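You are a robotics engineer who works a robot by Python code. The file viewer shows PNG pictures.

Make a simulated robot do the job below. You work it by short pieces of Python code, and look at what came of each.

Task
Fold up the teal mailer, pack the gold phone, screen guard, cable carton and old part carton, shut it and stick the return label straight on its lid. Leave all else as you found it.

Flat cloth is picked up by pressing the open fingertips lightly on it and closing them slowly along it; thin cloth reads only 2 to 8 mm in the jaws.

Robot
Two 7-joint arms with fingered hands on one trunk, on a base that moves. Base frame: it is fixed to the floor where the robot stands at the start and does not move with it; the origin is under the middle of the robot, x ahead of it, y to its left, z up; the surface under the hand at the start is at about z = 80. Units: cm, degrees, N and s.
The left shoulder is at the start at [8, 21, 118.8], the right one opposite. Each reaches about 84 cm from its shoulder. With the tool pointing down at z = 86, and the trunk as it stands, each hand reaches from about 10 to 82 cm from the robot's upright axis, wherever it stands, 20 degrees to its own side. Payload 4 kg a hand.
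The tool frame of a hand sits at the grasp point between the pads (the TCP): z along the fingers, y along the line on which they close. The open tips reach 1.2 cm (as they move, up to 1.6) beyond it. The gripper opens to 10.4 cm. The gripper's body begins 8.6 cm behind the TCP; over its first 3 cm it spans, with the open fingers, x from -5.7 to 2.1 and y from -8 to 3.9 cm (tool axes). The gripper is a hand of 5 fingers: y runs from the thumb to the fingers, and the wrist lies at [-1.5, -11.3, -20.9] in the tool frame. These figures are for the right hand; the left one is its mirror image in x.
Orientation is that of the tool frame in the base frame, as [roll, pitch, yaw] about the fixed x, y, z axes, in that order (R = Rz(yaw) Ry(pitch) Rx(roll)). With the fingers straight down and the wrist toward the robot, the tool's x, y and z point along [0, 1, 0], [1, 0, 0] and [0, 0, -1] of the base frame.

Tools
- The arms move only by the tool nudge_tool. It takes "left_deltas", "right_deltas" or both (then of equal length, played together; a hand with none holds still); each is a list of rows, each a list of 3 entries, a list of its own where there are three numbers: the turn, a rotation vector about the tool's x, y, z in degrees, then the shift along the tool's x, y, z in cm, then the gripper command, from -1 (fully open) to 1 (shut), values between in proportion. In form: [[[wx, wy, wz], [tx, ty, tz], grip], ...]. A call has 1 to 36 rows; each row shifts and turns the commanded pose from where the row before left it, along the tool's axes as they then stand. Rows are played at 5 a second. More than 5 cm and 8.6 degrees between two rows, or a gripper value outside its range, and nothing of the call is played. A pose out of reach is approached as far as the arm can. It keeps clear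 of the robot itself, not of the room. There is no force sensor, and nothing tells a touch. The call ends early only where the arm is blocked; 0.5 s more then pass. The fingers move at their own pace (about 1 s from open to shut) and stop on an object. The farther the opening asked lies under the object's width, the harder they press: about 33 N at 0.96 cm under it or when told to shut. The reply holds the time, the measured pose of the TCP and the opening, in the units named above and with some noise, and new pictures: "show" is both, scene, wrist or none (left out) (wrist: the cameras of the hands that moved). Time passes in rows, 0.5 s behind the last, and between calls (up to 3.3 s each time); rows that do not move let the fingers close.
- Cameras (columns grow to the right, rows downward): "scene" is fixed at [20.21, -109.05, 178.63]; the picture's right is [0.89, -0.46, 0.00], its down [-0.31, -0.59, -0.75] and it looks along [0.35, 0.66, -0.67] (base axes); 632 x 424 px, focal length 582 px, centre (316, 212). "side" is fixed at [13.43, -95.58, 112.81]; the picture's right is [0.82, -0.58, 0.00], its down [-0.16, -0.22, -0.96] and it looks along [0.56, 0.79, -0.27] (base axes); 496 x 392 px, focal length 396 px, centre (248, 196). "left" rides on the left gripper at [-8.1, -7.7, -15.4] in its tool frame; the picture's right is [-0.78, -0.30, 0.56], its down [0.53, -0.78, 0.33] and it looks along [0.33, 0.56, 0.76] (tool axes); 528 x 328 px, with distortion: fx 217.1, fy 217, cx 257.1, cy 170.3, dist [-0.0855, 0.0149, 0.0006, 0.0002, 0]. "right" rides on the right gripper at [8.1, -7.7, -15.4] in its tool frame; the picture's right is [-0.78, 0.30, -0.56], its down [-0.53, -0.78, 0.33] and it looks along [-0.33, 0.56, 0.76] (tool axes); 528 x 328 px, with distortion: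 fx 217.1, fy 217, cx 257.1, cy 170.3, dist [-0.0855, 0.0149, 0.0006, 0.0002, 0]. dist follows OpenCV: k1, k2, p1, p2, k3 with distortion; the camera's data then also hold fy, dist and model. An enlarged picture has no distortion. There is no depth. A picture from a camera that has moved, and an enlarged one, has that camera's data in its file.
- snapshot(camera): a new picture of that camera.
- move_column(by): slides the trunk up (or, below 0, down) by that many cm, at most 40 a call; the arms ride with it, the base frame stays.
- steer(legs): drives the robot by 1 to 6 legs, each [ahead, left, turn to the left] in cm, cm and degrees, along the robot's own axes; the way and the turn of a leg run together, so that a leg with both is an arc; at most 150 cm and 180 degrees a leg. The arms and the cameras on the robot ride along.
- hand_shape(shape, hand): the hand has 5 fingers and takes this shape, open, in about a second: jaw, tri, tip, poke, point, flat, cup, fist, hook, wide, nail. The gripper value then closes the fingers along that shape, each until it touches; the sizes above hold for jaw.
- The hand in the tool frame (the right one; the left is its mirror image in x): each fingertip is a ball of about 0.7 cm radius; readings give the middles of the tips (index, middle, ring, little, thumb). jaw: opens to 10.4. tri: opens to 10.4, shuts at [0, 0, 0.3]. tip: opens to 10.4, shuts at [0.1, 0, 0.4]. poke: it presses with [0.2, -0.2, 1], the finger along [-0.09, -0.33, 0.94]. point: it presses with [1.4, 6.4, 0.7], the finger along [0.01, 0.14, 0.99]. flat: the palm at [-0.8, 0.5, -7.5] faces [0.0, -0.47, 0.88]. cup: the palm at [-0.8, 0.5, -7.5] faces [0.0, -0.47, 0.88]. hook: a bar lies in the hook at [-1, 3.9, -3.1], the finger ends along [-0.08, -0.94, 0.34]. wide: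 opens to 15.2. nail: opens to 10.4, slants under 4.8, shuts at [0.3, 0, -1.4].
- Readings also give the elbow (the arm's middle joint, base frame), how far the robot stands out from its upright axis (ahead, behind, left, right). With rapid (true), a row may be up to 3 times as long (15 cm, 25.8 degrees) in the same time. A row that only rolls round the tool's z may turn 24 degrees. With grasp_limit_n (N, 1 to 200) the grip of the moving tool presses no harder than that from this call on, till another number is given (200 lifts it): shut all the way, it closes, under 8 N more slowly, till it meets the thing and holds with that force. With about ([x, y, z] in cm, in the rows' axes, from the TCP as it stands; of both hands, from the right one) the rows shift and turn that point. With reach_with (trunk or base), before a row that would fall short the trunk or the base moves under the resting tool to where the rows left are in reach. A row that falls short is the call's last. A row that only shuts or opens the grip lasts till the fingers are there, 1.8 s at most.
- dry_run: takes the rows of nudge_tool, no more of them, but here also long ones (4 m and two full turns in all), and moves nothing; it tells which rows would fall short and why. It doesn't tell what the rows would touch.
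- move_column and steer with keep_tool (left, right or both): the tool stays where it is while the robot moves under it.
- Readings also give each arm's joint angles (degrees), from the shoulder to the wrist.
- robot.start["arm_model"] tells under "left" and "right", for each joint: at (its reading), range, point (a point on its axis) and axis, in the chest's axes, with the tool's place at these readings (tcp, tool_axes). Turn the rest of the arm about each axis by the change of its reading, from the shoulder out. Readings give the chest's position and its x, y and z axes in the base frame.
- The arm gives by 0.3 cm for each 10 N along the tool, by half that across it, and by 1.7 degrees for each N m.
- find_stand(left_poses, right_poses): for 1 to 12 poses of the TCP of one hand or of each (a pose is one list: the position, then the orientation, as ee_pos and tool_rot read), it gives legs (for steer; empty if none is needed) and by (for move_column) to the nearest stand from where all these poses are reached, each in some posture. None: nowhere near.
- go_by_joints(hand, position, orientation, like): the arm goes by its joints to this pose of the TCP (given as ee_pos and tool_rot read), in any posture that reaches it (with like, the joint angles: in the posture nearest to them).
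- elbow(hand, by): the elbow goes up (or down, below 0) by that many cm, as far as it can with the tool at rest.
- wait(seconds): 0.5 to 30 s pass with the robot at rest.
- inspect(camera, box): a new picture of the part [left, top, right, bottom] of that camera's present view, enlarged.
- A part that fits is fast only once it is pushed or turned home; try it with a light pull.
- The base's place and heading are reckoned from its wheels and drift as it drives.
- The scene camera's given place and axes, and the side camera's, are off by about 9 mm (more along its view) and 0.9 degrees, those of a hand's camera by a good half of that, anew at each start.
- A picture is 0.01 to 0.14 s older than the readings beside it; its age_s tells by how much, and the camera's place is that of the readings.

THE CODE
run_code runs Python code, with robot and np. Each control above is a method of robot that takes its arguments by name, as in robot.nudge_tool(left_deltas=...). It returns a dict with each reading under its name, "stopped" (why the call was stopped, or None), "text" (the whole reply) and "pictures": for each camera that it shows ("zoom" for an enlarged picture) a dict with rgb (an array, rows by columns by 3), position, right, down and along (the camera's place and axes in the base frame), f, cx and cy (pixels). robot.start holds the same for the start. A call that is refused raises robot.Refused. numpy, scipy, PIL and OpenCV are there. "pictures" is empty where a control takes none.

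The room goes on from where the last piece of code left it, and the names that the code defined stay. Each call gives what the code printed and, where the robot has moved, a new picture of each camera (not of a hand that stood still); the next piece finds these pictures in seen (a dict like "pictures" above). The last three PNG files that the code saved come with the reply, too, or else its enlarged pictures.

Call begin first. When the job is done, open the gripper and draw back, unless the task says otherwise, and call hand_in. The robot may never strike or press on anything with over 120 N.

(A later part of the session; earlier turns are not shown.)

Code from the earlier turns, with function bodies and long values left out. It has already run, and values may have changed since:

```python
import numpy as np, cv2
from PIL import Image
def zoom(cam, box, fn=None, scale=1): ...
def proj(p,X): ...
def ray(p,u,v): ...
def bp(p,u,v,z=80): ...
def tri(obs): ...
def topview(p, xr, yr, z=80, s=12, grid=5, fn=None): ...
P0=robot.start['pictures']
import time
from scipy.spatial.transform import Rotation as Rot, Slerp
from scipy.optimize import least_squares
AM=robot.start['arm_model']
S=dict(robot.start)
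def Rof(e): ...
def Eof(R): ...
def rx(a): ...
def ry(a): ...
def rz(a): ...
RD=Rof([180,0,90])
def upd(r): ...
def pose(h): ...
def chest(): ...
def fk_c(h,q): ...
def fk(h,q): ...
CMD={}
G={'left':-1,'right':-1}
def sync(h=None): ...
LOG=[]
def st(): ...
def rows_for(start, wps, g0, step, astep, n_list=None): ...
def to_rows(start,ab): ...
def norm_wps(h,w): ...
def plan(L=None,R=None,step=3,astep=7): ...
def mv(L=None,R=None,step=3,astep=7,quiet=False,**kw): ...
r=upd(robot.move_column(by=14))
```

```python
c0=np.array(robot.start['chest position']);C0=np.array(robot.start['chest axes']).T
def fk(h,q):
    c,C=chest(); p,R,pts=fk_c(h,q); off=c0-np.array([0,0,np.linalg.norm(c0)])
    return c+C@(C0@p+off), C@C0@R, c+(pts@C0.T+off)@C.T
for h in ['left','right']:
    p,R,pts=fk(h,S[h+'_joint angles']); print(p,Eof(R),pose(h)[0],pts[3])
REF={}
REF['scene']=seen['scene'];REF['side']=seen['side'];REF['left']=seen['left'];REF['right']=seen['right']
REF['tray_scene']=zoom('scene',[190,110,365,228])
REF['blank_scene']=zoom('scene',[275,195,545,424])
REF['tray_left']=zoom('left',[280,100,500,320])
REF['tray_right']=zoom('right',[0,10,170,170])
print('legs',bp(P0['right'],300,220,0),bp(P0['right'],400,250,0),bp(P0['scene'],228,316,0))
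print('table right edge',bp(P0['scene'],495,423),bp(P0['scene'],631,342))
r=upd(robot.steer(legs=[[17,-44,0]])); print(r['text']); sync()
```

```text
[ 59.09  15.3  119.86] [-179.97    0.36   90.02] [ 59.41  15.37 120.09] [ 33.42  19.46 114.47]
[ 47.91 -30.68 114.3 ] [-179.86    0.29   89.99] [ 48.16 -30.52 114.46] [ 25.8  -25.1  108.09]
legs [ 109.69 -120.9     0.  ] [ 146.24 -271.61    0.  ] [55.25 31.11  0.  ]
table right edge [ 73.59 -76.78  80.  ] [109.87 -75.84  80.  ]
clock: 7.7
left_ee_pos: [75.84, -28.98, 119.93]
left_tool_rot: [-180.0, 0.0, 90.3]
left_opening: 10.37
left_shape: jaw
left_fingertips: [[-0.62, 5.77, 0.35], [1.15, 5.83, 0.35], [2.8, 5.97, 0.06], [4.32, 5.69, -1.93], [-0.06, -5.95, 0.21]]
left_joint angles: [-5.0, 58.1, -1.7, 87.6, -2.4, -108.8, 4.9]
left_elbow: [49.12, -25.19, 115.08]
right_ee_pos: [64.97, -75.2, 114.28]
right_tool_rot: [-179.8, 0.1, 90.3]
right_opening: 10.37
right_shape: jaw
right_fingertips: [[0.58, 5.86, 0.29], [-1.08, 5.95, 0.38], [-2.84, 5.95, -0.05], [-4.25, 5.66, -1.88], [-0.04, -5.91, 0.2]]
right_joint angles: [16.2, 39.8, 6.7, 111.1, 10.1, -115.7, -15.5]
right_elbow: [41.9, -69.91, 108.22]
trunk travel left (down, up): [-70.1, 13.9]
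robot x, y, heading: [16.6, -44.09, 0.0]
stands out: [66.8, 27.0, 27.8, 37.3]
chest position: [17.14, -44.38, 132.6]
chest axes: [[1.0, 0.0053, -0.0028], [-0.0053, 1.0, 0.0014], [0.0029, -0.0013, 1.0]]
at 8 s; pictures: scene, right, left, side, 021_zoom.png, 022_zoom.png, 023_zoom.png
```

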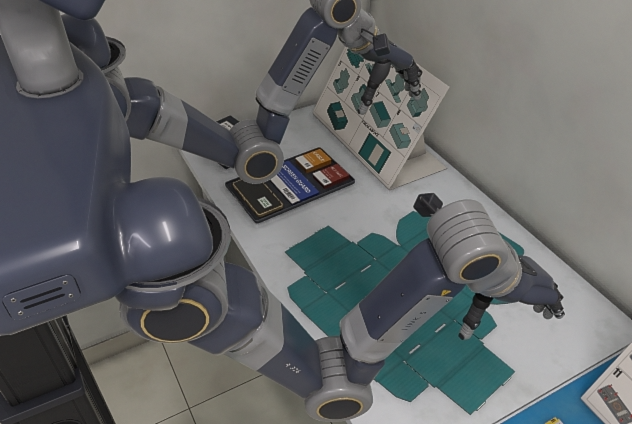

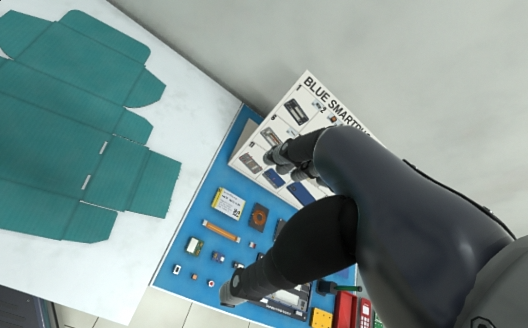

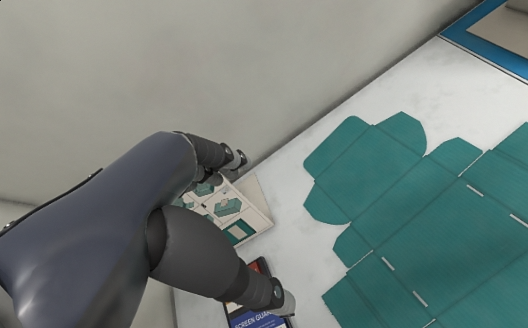

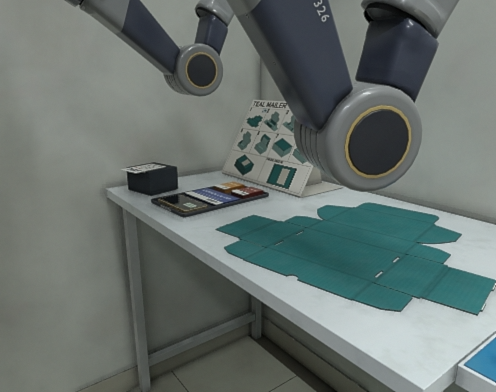

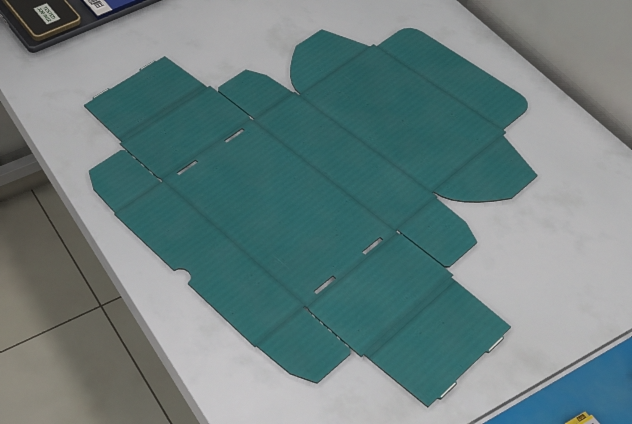

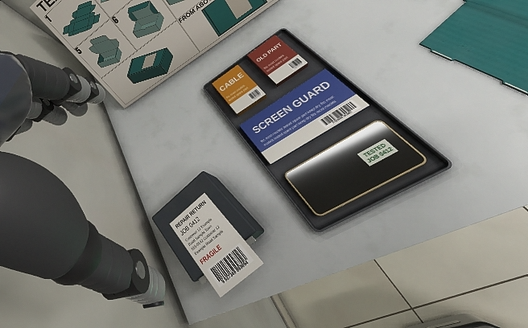

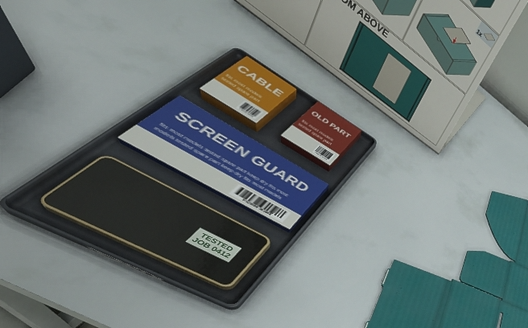

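```python
import os,glob
def clean():
    for f in glob.glob('*_zoom.png'): os.remove(f)
def snap(cam):
    r=robot.snapshot(camera=cam); return r['pictures'][cam]
def ik(h,p,R,q0=None,w=0.002):
    q0=np.array(S[h+'_joint angles'] if q0 is None else q0,float)
    rg=np.array(AM[h]['range'])
    def f(q):
        P,RR,_=fk(h,q)
        return np.r_[P-p,np.degrees(Rot.from_matrix(RR@R.T).as_rotvec())*0.5,w*(q-q0)]
    s=least_squares(f,np.clip(q0,rg[:,0]+.1,rg[:,1]-.1),bounds=(rg[:,0],rg[:,1]))
    return s.x,np.linalg.norm(s.fun[:6])
def dry(L=None,R=None):
    a={}
    for h,w in (('left',L),('right',R)):
        if w is not None:
            ab=rows_for(CMD[h],norm_wps(h,w),G[h],400,60)
            a[h+'_deltas']=to_rows(CMD[h],ab)
    for k in a:
        r=robot.dry_run(**{k:a[k]}); print(r['text'].split('\n')[0])
CAL=[]
def grab():
    for c in ['left','right']:
        p=snap(c); p['hand']=pose(c); p['cam']=c; CAL.append(p)
grab()
views=[ (([70,-20,108],RD),([66,-64,106],RD)),
        (([58,-24,104],rz(-25)@RD),([56,-62,104],rz(25)@RD)),
        (([76,-22,104],rz(20)@RD),([76,-66,106],rz(-20)@RD)),
        (([62,-26,110],rx(-20)@ry(15)@RD),([62,-62,110],rx(20)@ry(15)@RD)),
        (([64,-24,102],ry(-20)@RD),([62,-64,102],ry(-20)@RD))]
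for a,b in views:
    print(ik('left',np.array(a[0]),a[1]),ik('right',np.array(b[0]),b[1]))
dry(L=[v[0] for v in views],R=[v[1] for v in views])
```

```text
(array([  4.76,  32.73,   4.03, 102.99,   3.46, -98.88,  -7.48]), np.float64(0.0005129334347295852)) (array([  2.44,  23.29,  -2.23, 112.58,   0.7 , -98.69,   0.52]), np.float64(0.0005178423261767482))
(array([   6.08,   11.34,    7.51,  122.82,   21.52, -102.82,  -28.39]), np.float64(0.0011662478775579955)) (array([   8.25,    6.69,   -0.47,  128.18,   19.26, -101.59,  -22.94]), np.float64(0.0007506535452931004))
(array([ -1.72,  35.67,  -0.24,  87.49, -12.64, -88.05,  18.12]), np.float64(0.00043914229369662253)) (array([ -0.42,  37.86,  -2.76,  88.83, -12.23, -91.9 ,  19.16]), np.float64(0.0007244168397146337))
(array([  26.95,   35.58,  -19.  ,  107.57,   37.  , -115.  ,   18.19]), np.float64(0.002177244920406044)) (array([  27.14,   35.42,  -19.94,  108.43,   36.84, -115.  ,   19.6 ]), np.float64(0.0022512580289860157))
(array([ -1.  ,  -5.3 ,   2.85, 121.48,   2.31, -59.06,  -2.06]), np.float64(0.0016627571149670979)) (array([  7.25, -10.24,  -5.82, 125.36,   0.5 , -58.03,  -1.86]), np.float64(0.0017652279663880218))
every row is in reach
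every row is in reach
at 8 s; pictures: scene, side
```

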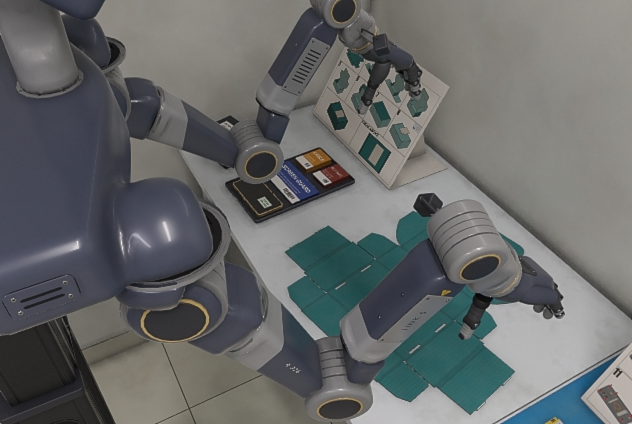

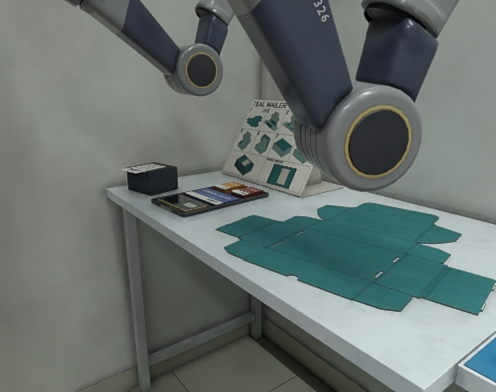

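```python
views[3]=(([64,-26,106],rx(-20)@RD),([64,-62,106],rx(20)@RD))
for a,b in views:
    mv(L=a,R=b,step=4,astep=8); upd(robot.wait(seconds=0.5)); grab()
def sheet(ims,fn,cols=3):
    h=max(i.shape[0] for i in ims);w=max(i.shape[1] for i in ims)
    rows=(len(ims)+cols-1)//cols
    o=np.zeros((rows*h,cols*w,3),np.uint8)
    for k,i in enumerate(ims): o[k//cols*h:k//cols*h+i.shape[0],k%cols*w:k%cols*w+i.shape[1]]=i
    Image.fromarray(o).save(fn)
sheet([p['rgb'] for p in CAL],'a.png',3)
```

```text
STOPPED None {"left joints allow a turn about the tool's z of": [180.0, -190.0], "right joints allow a turn about the tool's z of": [200.0, -210.0]}
left jaw [ 69.68 -19.88 107.79] [-179.9    0.2   89.9] op 10.37 err [-0.32  0.12 -0.21] [-0.2  0.1 -0.1] q [  5  32   3 103   4 -99  -7] elb [ 39 -22 106]
right jaw [ 65.79 -63.79 106.24] [-179.8    0.2   90.3] op 10.37 err [-0.21  0.21  0.24] [-0.2  0.2  0.3] q [  2  23  -1 113   0 -99   0] elb [ 35 -66 104]
STOPPED None {"left joints allow a turn about the tool's z of": [200.0, -80.0], "right joints allow a turn about the tool's z of": [70.0, -210.0]}
left jaw [ 57.86 -24.12 104.05] [179.8   0.2  65. ] op 10.37 err [-0.14 -0.12  0.05] [-0.3 -0.1  0. ] q [   9   11    5  123   22 -102  -28] elb [ 28 -23 103]
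right jaw [ 55.86 -62.04 104.04] [-179.9    0.2  115. ] op 10.37 err [-0.14 -0.04  0.04] [-0.2  0.  -0. ] q [   7    6    1  128   19 -101  -23] elb [ 26 -65 103]
STOPPED None {"left joints allow a turn about the tool's z of": [140.0, -120.0], "right joints allow a turn about the tool's z of": [110.0, -140.0]}
left jaw [ 75.88 -21.8  103.79] [-179.9    0.3  110. ] op 10.37 err [-0.12  0.2  -0.21] [-0.3 -0.  -0. ] q [ -2  35   1  88 -13 -88  18] elb [ 41 -24 107]
right jaw [ 76.   -65.81 106.25] [179.8   0.2  70. ] op 10.37 err [0.   0.19 0.25] [-0.3 -0.1  0. ] q [ -2  38  -1  89 -13 -92  19] elb [ 41 -65 108]
STOPPED None {"left joints allow a turn about the tool's z of": [200.0, -50.0], "right joints allow a turn about the tool's z of": [50.0, -200.0]}
left jaw [ 63.72 -26.04 105.99] [-179.9   20.    90.2] op 10.37 err [-0.28 -0.04 -0.01] [-0.   0.1  0.2] q [  3  18  10 114  21 -97   2] elb [ 32 -23 103]
right jaw [ 63.96 -61.92 106.3 ] [179.9 -19.8  90. ] op 10.37 err [-0.04  0.08  0.3 ] [-0.2 -0.1 -0. ] q [  3  18   9 115  20 -98   4] elb [ 33 -66 104]
STOPPED None {"left joints allow a turn about the tool's z of": [250.0, -230.0], "right joints allow a turn about the tool's z of": [90.0, -280.0]}
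left jaw [ 63.87 -23.96 102.03] [160.   -0.1  90. ] op 10.37 err [-0.13  0.04  0.03] [ 0.1  0.  -0. ] q [ -3  -6   4 121   2 -59  -2] elb [ 20 -23 103]
right jaw [ 62.2  -63.85 102.07] [160.1   0.3  89.8] op 10.37 err [0.2  0.15 0.07] [-0.3  0.1 -0.2] q [ -2 -10   2 125   0 -58   0] elb [ 18 -65 103]
at 19 s; pictures: scene, right, left, side, a.png
```

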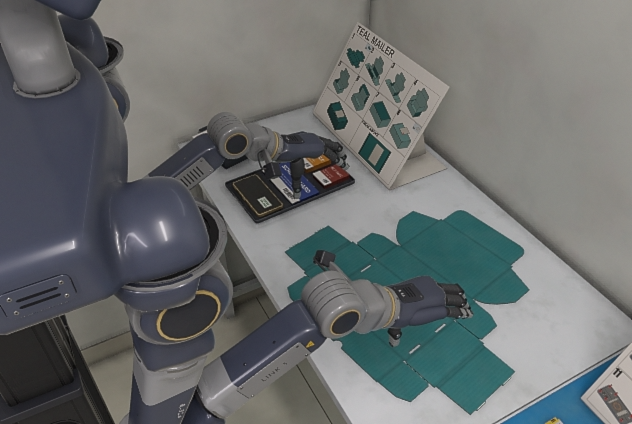

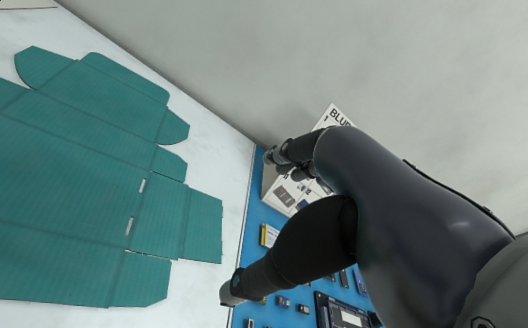

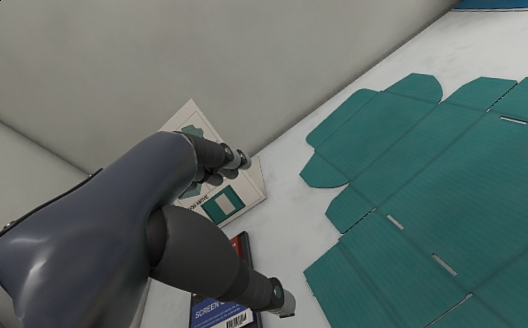

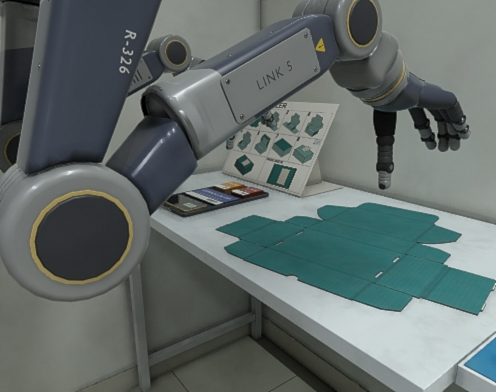

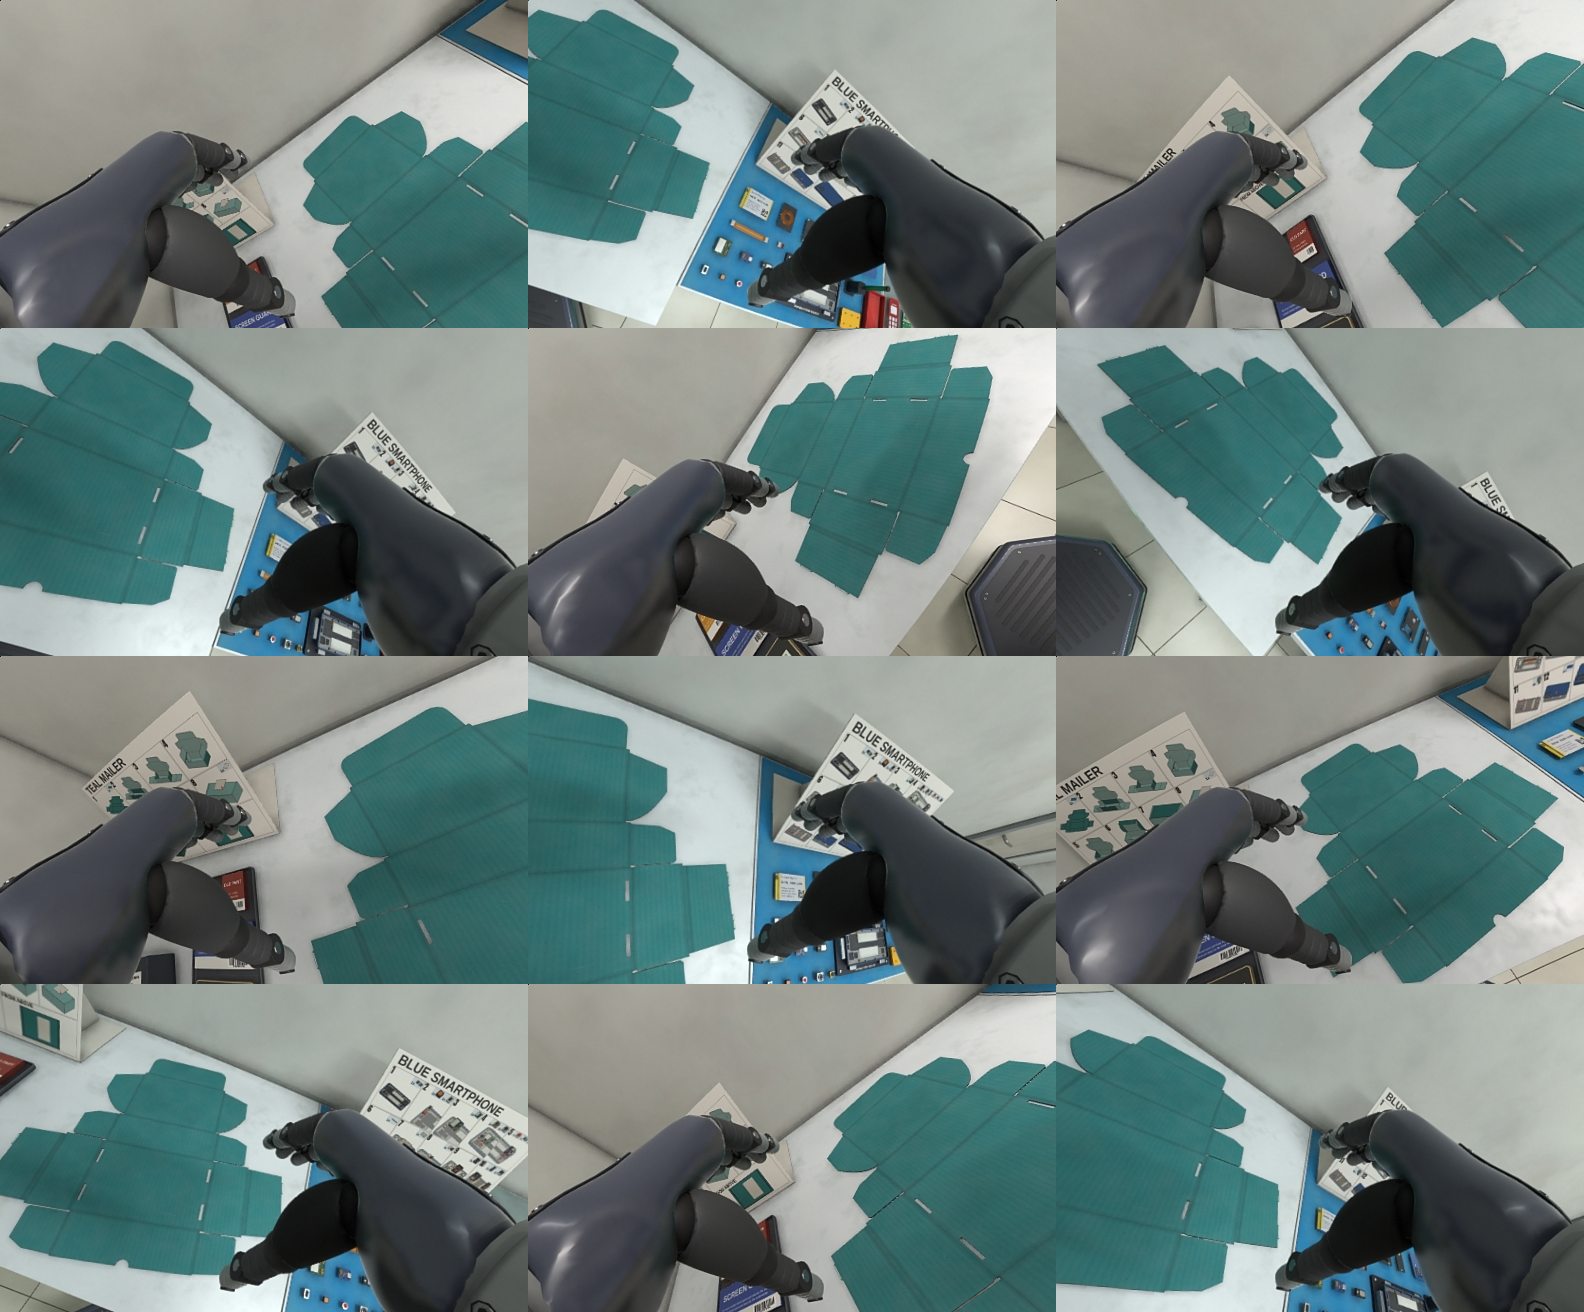

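```python
def planeview(p,O,eu,ev,ur,vr,s=20,grid=1,fn=None):
    us=np.arange(ur[1],ur[0],-1/s); vs=np.arange(vr[1],vr[0],-1/s)
    V,U=np.meshgrid(vs,us)
    X=np.array(O)+U[...,None]*np.array(eu)+V[...,None]*np.array(ev)
    uv=proj(p,X).astype(np.float32)
    im=cv2.remap(np.ascontiguousarray(p['rgb']),uv[...,0],uv[...,1],cv2.INTER_CUBIC)
    if grid:
        ov=im.copy()
        for x in np.arange(np.ceil(ur[0]/grid)*grid,ur[1],grid):
            r=int(round((ur[1]-x)*s)); cv2.line(ov,(0,r),(im.shape[1],r),(255,255,0) if x%5==0 else (255,255,255),1)
            if x%5==0 or s>35:
                for o in (im,ov): cv2.putText(o,"%g"%x,(2,r-2),0,0.45,(255,0,0),1)
        for y in np.arange(np.ceil(vr[0]/grid)*grid,vr[1],grid):
            c=int(round((vr[1]-y)*s)); cv2.line(ov,(c,0),(c,im.shape[0]),(255,255,0) if y%5==0 else (255,255,255),1)
            if y%5==0 or s>35:
                for o in (im,ov): cv2.putText(o,"%g"%y,(c+2,12),0,0.45,(255,0,0),1)
        im=cv2.addWeighted(im,0.8,ov,0.2,0)
    if fn: Image.fromarray(im).save(fn)
    return im
Rb=rz(13.4)
_=planeview(REF['blank_scene'],[71.25,-45.1,80],Rb[:,0],Rb[:,1],(-17,39),(-30,2),s=25,fn='a.png')
```

```text
at 19 s; pictures: a.png
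```

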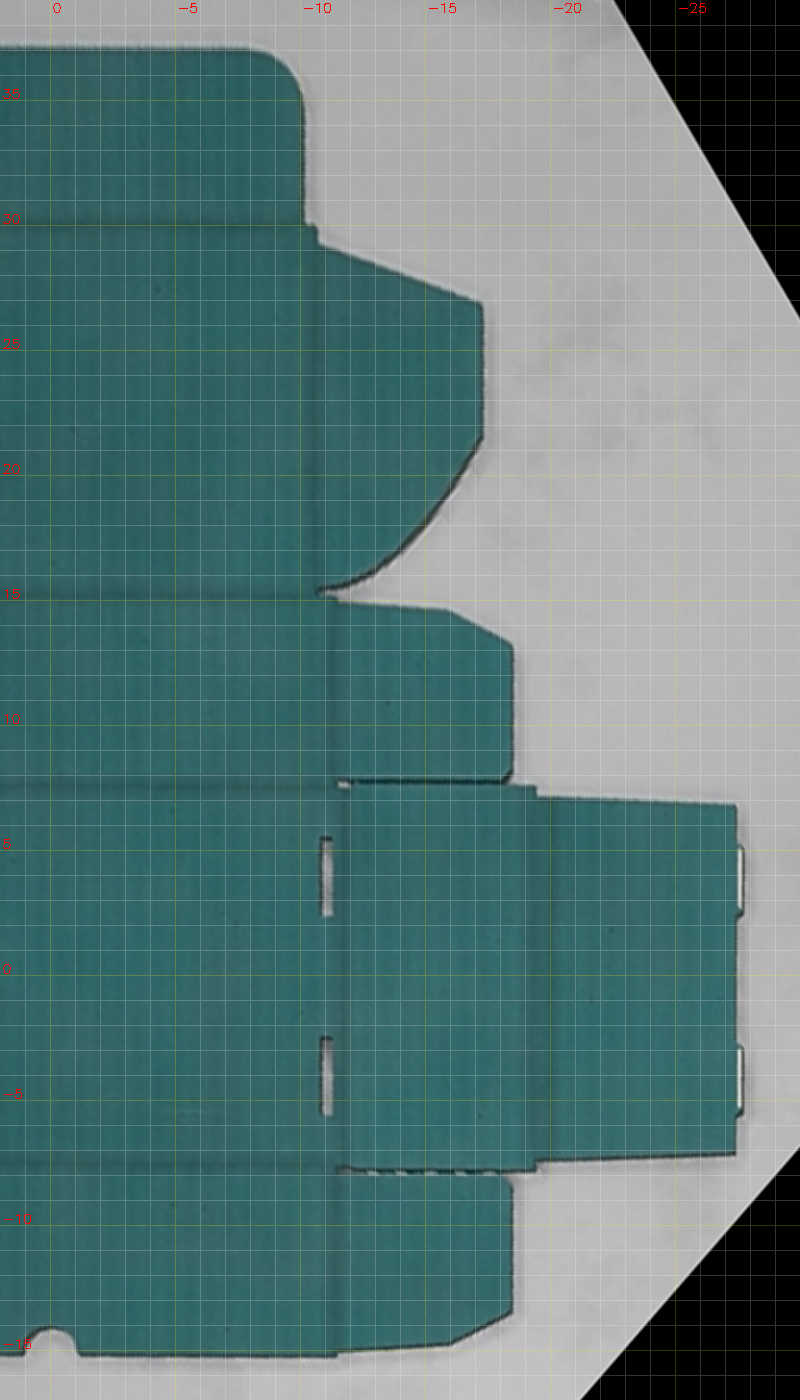

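```python
from scipy.spatial import cKDTree
from skimage import measure
```

```text
Traceback (most recent call last):
  File "code11", line 3, in <module>
    from skimage import measure
ModuleNotFoundError: No module named 'skimage'
at 19 s; pictures: none, as the robot has not moved
```

```python
from scipy.spatial import cKDTree
# panels: name:(parent, hinge point (u,v), outward dir (u,v), polygon)
PAN={}
PAN['base']=(None,None,None,[(-7.6,-11.7),(7.6,-11.7),(7.6,11.7),(-7.6,11.7)])
notch=[(-15.2+1.1*np.sin(a),1.1*np.cos(a)) for a in np.linspace(0,np.pi,7)]
PAN['F']=('base',(-7.6,0),(-1,0),[(-7.6,-11.4),(-7.6,11.4),(-15.2,11.4)]+notch+[(-15.2,-11.4)])
PAN['B']=('base',(7.6,0),(1,0),[(7.6,-11.4),(15.2,-11.4),(15.2,11.4),(7.6,11.4)])
PAN['lid']=('B',(15.2,0),(1,0),[(15.2,-10.7),(30,-10.7),(30,10.7),(15.2,10.7)])
cr=[(37.05-2.2+2.2*np.sin(a),10.15-2.2+2.2*np.cos(a)) for a in np.linspace(0,np.pi/2,5)]
PAN['tuck']=('lid',(30,0),(1,0),[(30,10.15)]+cr+[(a,-b) for a,b in cr[::-1]]+[(30,-10.15)])
for n,s in (('L',1),('R',-1)):
    ear=[(7.85,11.4),(7.85,18.1),(8.3,18.5),(13.35,18.5),(14.65,16),(15.0,11.4)]
    PAN['eF'+n]=('F',(0,11.4*s),(0,s),[(-a,b*s) for a,b in ear])
    PAN['eB'+n]=('B',(0,11.4*s),(0,s),[(a,b*s) for a,b in ear])
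    PAN['S'+n]=('base',(0,11.7*s),(0,s),[(-7.65,11.7*s),(7.65,11.7*s),(7.65,19.2*s),(-7.65,19.2*s)])
    PAN['T'+n]=('S'+n,(0,19.2*s),(0,s),[(-7.25,19.2*s),(7.25,19.2*s),(7.25,19.85*s),(-7.25,19.85*s)])
    PAN['I'+n]=('T'+n,(0,19.85*s),(0,s),[(a,b*s) for a,b in [(-7.25,19.85),(7.25,19.85),(7,27.4),(5.4,27.4),(5.2,27.75),(2.7,27.75),(2.5,27.4),(-2.5,27.4),(-2.7,27.75),(-5.2,27.75),(-5.4,27.4),(-7,27.4)]])
    PAN['D'+n]=('lid',(0,10.7*s),(0,s),[(a,b*s) for a,b in [(15.4,10.7),(15.75,12.3),(16.8,13.7),(18.8,15.5),(21.5,17.3),(26.8,17.3),(29.2,10.7)]])
ANG=[k for k in PAN if k!='base']
BOX=dict(x=71.25,y=-45.1,z=80.2,yaw=13.4,roll=0,pitch=0,sc=1.0,**{k:0.0 for k in ANG})
def frames(B):
    T={}
    M=np.eye(4);M[:3,:3]=rz(B['yaw'])@ry(B['pitch'])@rx(B['roll'])*B['sc'];M[:3,3]=[B['x'],B['y'],B['z']];T['base']=M
    for k in ANG:
        par,hp,d,_=PAN[k]; a=np.array([d[1],-d[0],0.]);p=np.array([hp[0],hp[1],0.])
        R=Rot.from_rotvec(a*np.radians(B[k])).as_matrix();M=np.eye(4);M[:3,:3]=R;M[:3,3]=p-R@p
        T[k]=T[par]@M
    return T
def PT(k,u,v,w=0,B=None):
    return (frames(B or BOX)[k]@np.array([u,v,w,1.]))[:3]
def polys(B):
    T=frames(B);return {k:(np.c_[np.array(PAN[k][3],float),np.zeros(len(PAN[k][3])),np.ones(len(PAN[k][3]))]@T[k].T)[:,:3] for k in PAN}
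SLOTS=[[(a*2.45,s*10.85),(a*5.5,s*10.85),(a*5.5,s*11.3),(a*2.45,s*11.3)] for a in (1,-1) for s in (1,-1)]
def tealness(rgb):
    f=cv2.GaussianBlur(rgb.astype(np.float32),(0,0),0.6); r,g,b=f[...,0],f[...,1],f[...,2]
    return (g-r)/(g+r+20), (b-g)/(g+b+20)
def tealmask(rgb,up=3):
    big=cv2.resize(rgb,None,fx=up,fy=up,interpolation=cv2.INTER_CUBIC).astype(np.float32)
    big=cv2.GaussianBlur(big,(0,0),up*0.5)
    r,g,b=big[...,0],big[...,1],big[...,2]
    m=((g-r)>22)&((b-g)<12)&((g-b)<25)
    return m.astype(np.uint8),big
def edges(p,up=3,bright=True):
    m,big=tealmask(p['rgb'],up)
    cs,_=cv2.findContours(m,cv2.RETR_EXTERNAL,cv2.CHAIN_APPROX_NONE)
    c=max(cs,key=cv2.contourArea)[:,0,:]
    H,W=m.shape
    ok=(c[:,0]>6)&(c[:,0]<W-7)&(c[:,1]>6)&(c[:,1]<H-7)
    if bright:
        br=cv2.dilate(big[...,0],np.ones((4*up+1,4*up+1)))
        ok&=br[c[:,1],c[:,0]]>120
    c=c[ok][::6]
    return (c+0.5)/up-0.5
def segdist(P,A,Bq):
    d=Bq-A; t=np.clip(((P[:,None]-A)*d).sum(-1)/np.maximum((d*d).sum(-1),1e-9),0,1)
    v=P[:,None]-(A+t[...,None]*d); D=np.linalg.norm(v,axis=-1); j=D.argmin(1); i=np.arange(len(P))
    sg=np.sign(v[i,j,0]*d[j,1]-v[i,j,1]*d[j,0])
    return D[i,j]*np.where(sg==0,1,sg)
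CAMOFF={c:np.zeros(6) for c in ['scene','side','left','right']}
def corr(p,cam,off=None):
    off=CAMOFF[cam] if off is None else off
    q=dict(p)
    if cam in ('left','right'):
        Rh=p['hand'][1]; dR=Rot.from_rotvec(Rh@np.radians(off[3:])).as_matrix(); q['position']=np.array(p['position'])+Rh@off[:3]
    else:
        dR=Rot.from_rotvec(np.radians(off[3:])).as_matrix(); q['position']=np.array(p['position'])+off[:3]
    for k in ('right','down','along'): q[k]=dR@np.array(p[k])
    return q
def overlay(p,B=None,scale=2,col=(255,255,0),pts=None):
    im=cv2.resize(p['rgb'],None,fx=scale,fy=scale,interpolation=cv2.INTER_CUBIC)
    B=B or BOX; PP=list(polys(B).values())+[np.array([PT('base',a,b,0,B) for a,b in s]) for s in SLOTS]
    for P in PP:
        Q=np.concatenate([np.linspace(P[i],P[(i+1)%len(P)],5)[:-1] for i in range(len(P))])
        if ((Q-p['position'])@p['along']).min()<2: continue
        uv=(proj(p,Q)+0.5)*scale-0.5
        cv2.polylines(im,[np.round(np.clip(uv,-1e4,1e4)*8).astype(np.int32)],True,col,1,cv2.LINE_AA,3)
    if pts is not None:
        for X in pts:
            u,v=(proj(p,np.array(X))+0.5)*scale-0.5; cv2.circle(im,(int(u),int(v)),3,(255,0,0),1,cv2.LINE_AA)
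    return im
ps=REF['blank_scene'];ps['cam']='scene'
pd=REF['side'];pd['cam']='side'
VIEWS=CAL+[ps,pd]
for p in VIEWS: p['E']=edges(p)
names=['x','y','z','yaw','roll','pitch','sc']+ANG
cams=['scene','side','left','right']
def unpack(x):
    B=dict(zip(names,x[:len(names)]));o=x[len(names):].reshape(4,6);return B,dict(zip(cams,o))
def segs(B):
    PP=polys(B);A=np.concatenate(list(PP.values()));Bq=np.concatenate([np.roll(P,-1,0) for P in PP.values()])
    return np.concatenate([A,(A+Bq)/2]),np.concatenate([(A+Bq)/2,Bq])
def res(x,wa):
    B,o=unpack(x);A,Bq=segs(B);out=[]
    for p in VIEWS:
        q=corr(p,p['cam'],o[p['cam']]); dist=np.linalg.norm(q['position']-[71,-45,80])
        ok=(((A-q['position'])@q['along'])/np.linalg.norm(A-q['position'],axis=1)>0.45)
        out.append(segdist(p['E'],proj(q,A[ok]),proj(q,Bq[ok]))*(0.5 if p['cam']=='scene' else 1))
    out.append(np.array([B[k] for k in ANG])*wa)
    out.append(np.concatenate([o[c]/(0.9 if c in('scene','side') else 0.5) for c in cams]))
    return np.concatenate(out)
x0=np.r_[[BOX[k] for k in names],np.zeros(24)]
t=time.time()
s=least_squares(res,x0,args=(5,),loss='soft_l1',f_scale=2,max_nfev=15)
s=least_squares(res,s.x,args=(0.3,),loss='cauchy',f_scale=0.7,max_nfev=25)
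B,o=unpack(s.x);print({k:round(v,2) for k,v in B.items()},o,np.median(abs(s.fun)),time.time()-t)
sheet([overlay(corr(p,p['cam'],o[p['cam']]),B,1.5) for p in (CAL[4],CAL[9],CAL[6],CAL[7])],'a.png',2)
```

```text
{'x': np.float64(71.25), 'y': np.float64(-45.1), 'z': np.float64(80.2), 'yaw': np.float64(13.4), 'roll': np.float64(0.0), 'pitch': np.float64(0.0), 'sc': np.float64(1.0), 'F': np.float64(-1.95), 'B': np.float64(-8.12), 'lid': np.float64(6.7), 'tuck': np.float64(-0.09), 'eFL': np.float64(4.85), 'eBL': np.float64(-0.09), 'SL': np.float64(0.0), 'TL': np.float64(-0.0), 'IL': np.float64(0.5), 'DL': np.float64(6.4), 'eFR': np.float64(1.74), 'eBR': np.float64(-3.84), 'SR': np.float64(-0.0), 'TR': np.float64(0.02), 'IR': np.float64(-4.03), 'DR': np.float64(-0.09)} {'scene': array([ 3.89,  0.62,  3.67, -0.73,  2.44,  0.14]), 'side': array([-0.08,  1.14,  2.88, -0.77,  2.45, -1.3 ]), 'left': array([-0., -0., -0.,  0., -0., -0.]), 'right': array([-0.89,  0.04, -0.04, -0.  , -0.  ,  0.89])} 2.363889489229562 76.19435811042786
at 19 s; pictures: a.png
```

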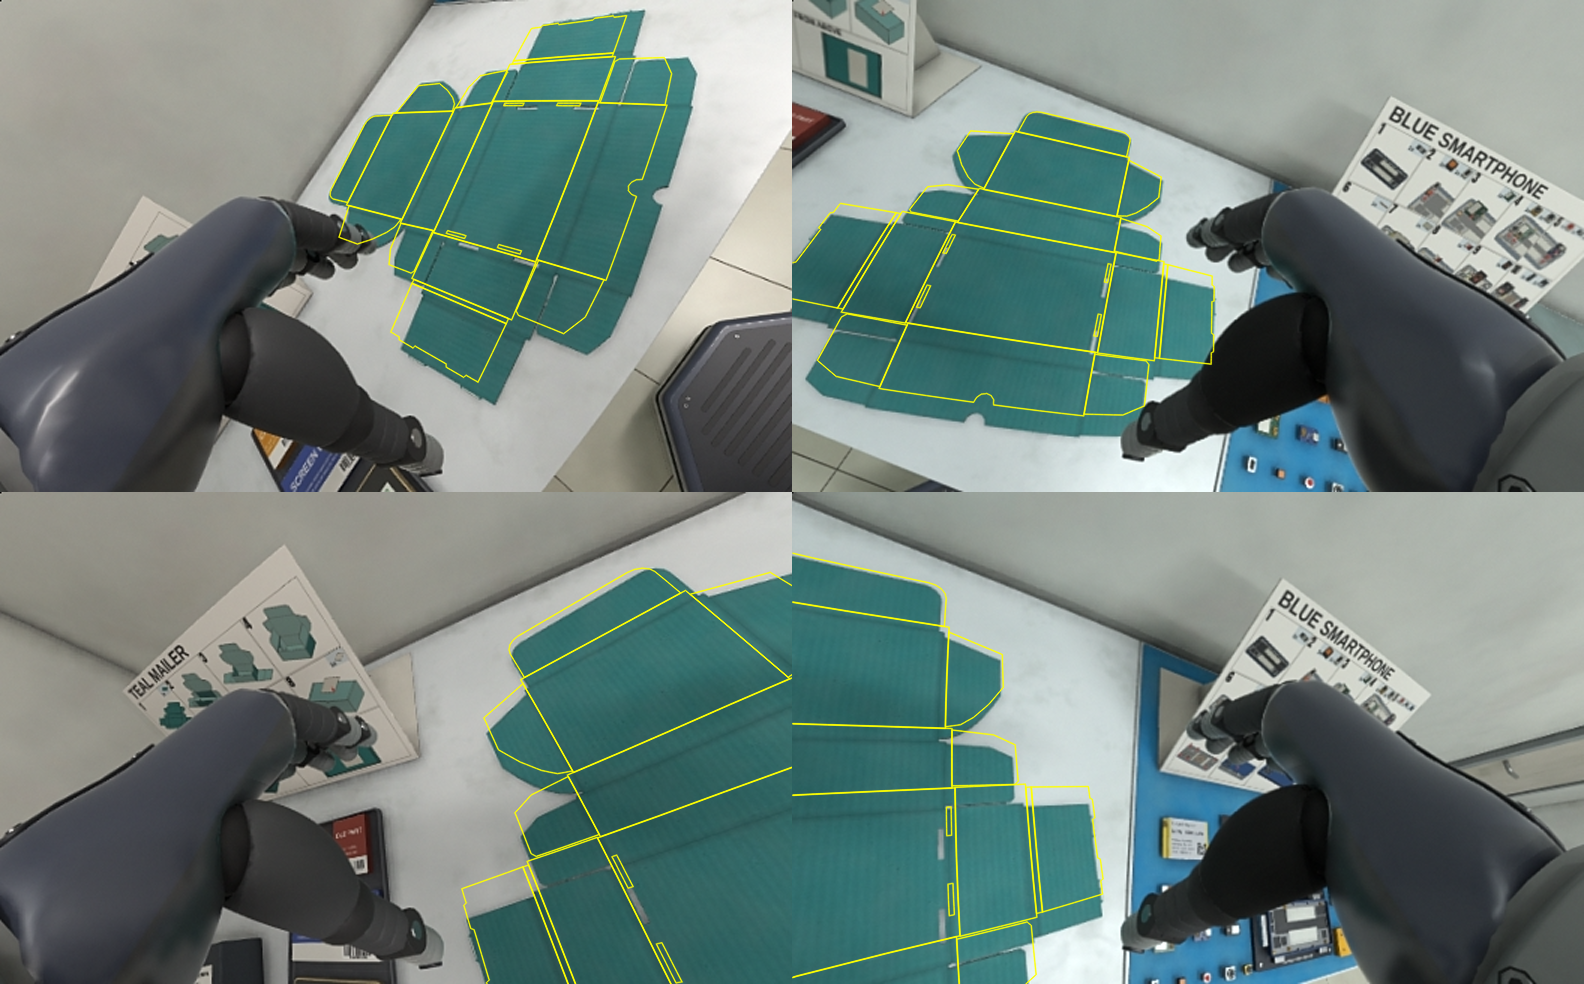

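```python
def inside_any(pt,skip):
    return any(cv2.pointPolygonTest(np.array(PAN[k][3],np.float32),(float(pt[0]),float(pt[1])),False)>=0 for k in PAN if k!=skip)
SEG=[]  # (panel, a, b, is_flat_outline, is_free_edge)
for k in PAN:
    P=np.array(PAN[k][3],float); area=cv2.contourArea(P.astype(np.float32),True)
    for i in range(len(P)):
        a,b=P[i],P[(i+1)%len(P)]; L=np.linalg.norm(b-a); n=np.array([(b-a)[1],-(b-a)[0]])/L*np.sign(area)
        m=max(1,int(np.ceil(L/2.5)))
        for j in range(m):
            aa,bb=a+(b-a)*j/m,a+(b-a)*(j+1)/m; mid=(aa+bb)/2
            SEG.append((k,aa,bb,not inside_any(mid+0.4*n,k),not inside_any(mid+0.05*n,k)))
SK=np.array([s[0] for s in SEG]);SA=np.array([[*s[1],0,1] for s in SEG]);SB=np.array([[*s[2],0,1] for s in SEG]);SOUT=np.array([s[3] for s in SEG]);SFREE=np.array([s[4] for s in SEG])
def segs3(B):
    T=frames(B);M=np.array([T[k] for k in SK])
    return np.einsum('nij,nj->ni',M,SA)[:,:3],np.einsum('nij,nj->ni',M,SB)[:,:3]
def icp(views,B,free,camfree=(),sigs=(15,10,6,4,3,2,1.5,1,1,1),prior=None,mask=None,camoff=None):
    B=dict(B);o={c:v.copy() for c,v in (camoff or CAMOFF).items()}
    mask=SOUT if mask is None else mask
    x=np.r_[[B[k] for k in free],np.concatenate([o[c] for c in camfree]) if camfree else []]; xi=x.copy()
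    def un(x):
        b=dict(B);b.update(zip(free,x));oo=dict(o)
        for i,c in enumerate(camfree): oo[c]=x[len(free)+6*i:len(free)+6*i+6]
        return b,oo
    def pr(x):
        b,oo=un(x);A,Bq=segs3(b);out=[]
        for p in views:
            q=corr(p,p['cam'],oo[p['cam']]);out.append((proj(q,A),proj(q,Bq),((A-q['position'])@q['along'])/np.linalg.norm(A-q['position'],axis=1)>0.45))
        return out
    pw=np.array([(prior or {}).get(k,0.01) for k in free]+[1/(0.9 if c in('scene','side') else 0.5) for c in camfree for _ in range(6)])
    if camfree: xi[len(free):]=0
    for sig in sigs:
        cur=pr(x);cor=[]
        for p,(a,b,ok) in zip(views,cur):
            idx=np.where(ok&mask)[0];P=p['E'];d=b[idx]-a[idx]
            t=np.clip(((P[:,None]-a[idx])*d).sum(-1)/np.maximum((d*d).sum(-1),1e-9),0,1)
            D=np.linalg.norm(P[:,None]-(a[idx]+t[...,None]*d),axis=-1);cor.append((idx[D.argmin(1)],D.min(1)))
        def rs(pp):
            out=[]
            for p,(a,b,ok),(j,_) in zip(views,pp,cor):
                d=b[j]-a[j];v=p['E']-a[j];out.append((v[:,0]*d[:,1]-v[:,1]*d[:,0])/np.maximum(np.linalg.norm(d,axis=1),1e-6))
            return np.concatenate(out)
        r0=rs(cur);D=np.concatenate([c[1] for c in cor]);w=1/(1+(D/sig)**2)**2*0.15
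        J=np.stack([(rs(pr(x+1e-3*np.eye(len(x))[i]))-r0)/1e-3 for i in range(len(x))],1)
        H=J.T@(J*w[:,None])+np.diag(pw**2);x=x-np.linalg.solve(H,J.T@(w*r0)+pw**2*(x-xi))
    b,oo=un(x)
    return {k:float(v) for k,v in b.items()},oo,[round(float(np.median(c[1])),2) for c in cor]
def pb(B): print({k:round(v,2 if k in('x','y','z','sc') else 1) for k,v in B.items()})
t=time.time()
B,o,m=icp(CAL,BOX,['x','y','z','yaw']);pb(B);print(m)
B,o,m=icp(VIEWS,B,['x','y','z','yaw','roll','pitch','sc'],cams);pb(B);print(m,o)
B,o,m=icp(VIEWS,B,['x','y','z','yaw','roll','pitch','sc']+ANG,cams,sigs=(2,1.5,1,1,1),prior={k:0.3 for k in ANG},camoff=o);pb(B);print(m,o,time.time()-t)
sheet([overlay(corr(p,p['cam'],o[p['cam']]),B,1.2) for p in (CAL[4],CAL[9],CAL[6],CAL[7])],'a.png',2)
```

```text
{'x': 68.98, 'y': -44.52, 'z': 80.91, 'yaw': 13.9, 'roll': 0.0, 'pitch': 0.0, 'sc': 1.0, 'F': 0.0, 'B': 0.0, 'lid': 0.0, 'tuck': 0.0, 'eFL': 0.0, 'eBL': 0.0, 'SL': 0.0, 'TL': 0.0, 'IL': 0.0, 'DL': 0.0, 'eFR': 0.0, 'eBR': 0.0, 'SR': 0.0, 'TR': 0.0, 'IR': 0.0, 'DR': 0.0}
[3.72, 0.56, 4.13, 0.77, 2.2, 0.66, 4.98, 0.78, 3.28, 0.38, 4.28, 1.35]
{'x': 69.46, 'y': -44.79, 'z': 80.27, 'yaw': 13.7, 'roll': 0.1, 'pitch': 0.1, 'sc': 0.99, 'F': 0.0, 'B': 0.0, 'lid': 0.0, 'tuck': 0.0, 'eFL': 0.0, 'eBL': 0.0, 'SL': 0.0, 'TL': 0.0, 'IL': 0.0, 'DL': 0.0, 'eFR': 0.0, 'eBR': 0.0, 'SR': 0.0, 'TR': 0.0, 'IR': 0.0, 'DR': 0.0}
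[0.21, 0.28, 0.69, 0.42, 0.32, 0.26, 0.26, 0.32, 0.19, 0.26, 0.33, 0.26, 0.26, 0.15] {'scene': array([-0.36,  0.98,  0.03, -0.32,  0.3 ,  0.45]), 'side': array([-0.13,  0.77, -0.23, -0.02,  0.5 ,  0.01]), 'left': array([-0.19,  1.15,  1.19, -0.38,  0.68,  0.03]), 'right': array([-0.48,  0.66,  1.2 ,  0.1 ,  0.17, -0.13])}
{'x': 69.46, 'y': -44.77, 'z': 80.28, 'yaw': 13.8, 'roll': 0.2, 'pitch': -0.0, 'sc': 0.99, 'F': 0.1, 'B': -0.5, 'lid': 0.9, 'tuck': -1.6, 'eFL': 0.4, 'eBL': 0.3, 'SL': -0.5, 'TL': 0.4, 'IL': 0.5, 'DL': -0.2, 'eFR': -0.1, 'eBR': 0.5, 'SR': -0.2, 'TR': 0.3, 'IR': 0.3, 'DR': 0.4}
[0.18, 0.22, 0.65, 0.4, 0.33, 0.24, 0.25, 0.33, 0.18, 0.24, 0.34, 0.25, 0.2, 0.17] {'scene': array([-0.26,  0.88,  0.05, -0.27,  0.35,  0.48]), 'side': array([-0.15,  0.73, -0.21, -0.  ,  0.51,  0.05]), 'left': array([-0.15,  1.15,  1.19, -0.39,  0.65,  0.04]), 'right': array([-0.48,  0.7 ,  1.17,  0.15,  0.19, -0.12])} 5.057104825973511
at 19 s; pictures: a.png
```

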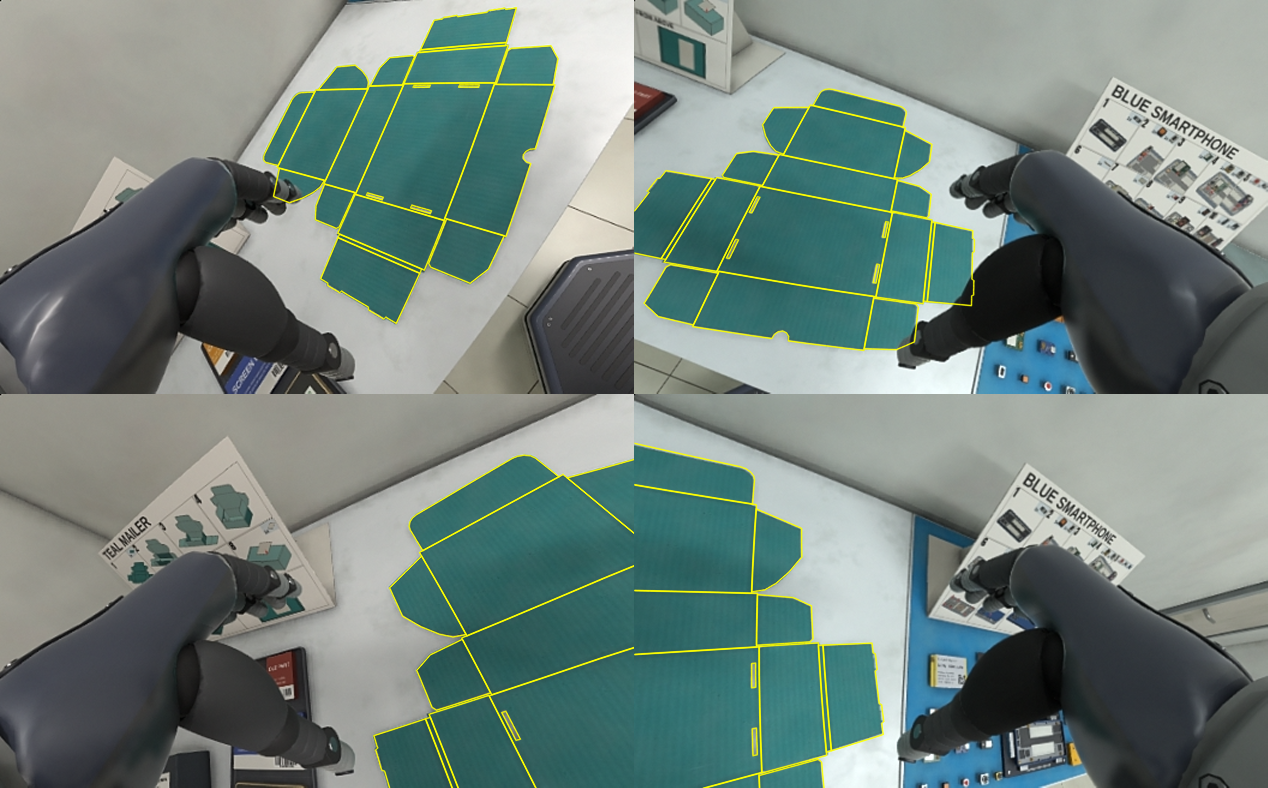

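```python
BOX=dict(B); 
for k in ANG: BOX[k]=0.0
BOX['roll']=BOX['pitch']=0
CAMOFF.update(o)
def tips(h):
    p,R=pose(h); return p+np.array(S[h+'_fingertips'])@R.T
def Z(cam,box=None):
    p=zoom(cam,box) if box is not None else snap(cam)
    p['cam']=cam
    if cam in('left','right'): p['hand']=pose(cam)
    clean()
    return p
def C(p): return corr(p,p['cam'])
def drawtips(im,q,h,scale,col=(255,0,0),r=0.7):
    for X in tips(h):
        d=(X-q['position'])@q['along']
        if d<2: continue
        u,v=(proj(q,X)+0.5)*scale-0.5
        cv2.circle(im,(int(u*8),int(v*8)),int(8*scale*q['f']*r/d),col,1,cv2.LINE_AA,3)
ims=[]
for cam,box,h in [('right',[200,110,340,328],'right'),('left',[190,110,330,328],'left'),('side',[365,100,485,195],'right'),('scene',[375,275,485,350],'right')]:
    p=Z(cam,box);im=cv2.resize(p['rgb'],None,fx=1.3,fy=1.3,interpolation=cv2.INTER_CUBIC)
    drawtips(im,p,h,1.3,(0,255,0));drawtips(im,C(p),h,1.3,(255,0,0));ims.append(im)
sheet(ims,'a.png',2)
```

```text
at 19 s; pictures: a.png
```

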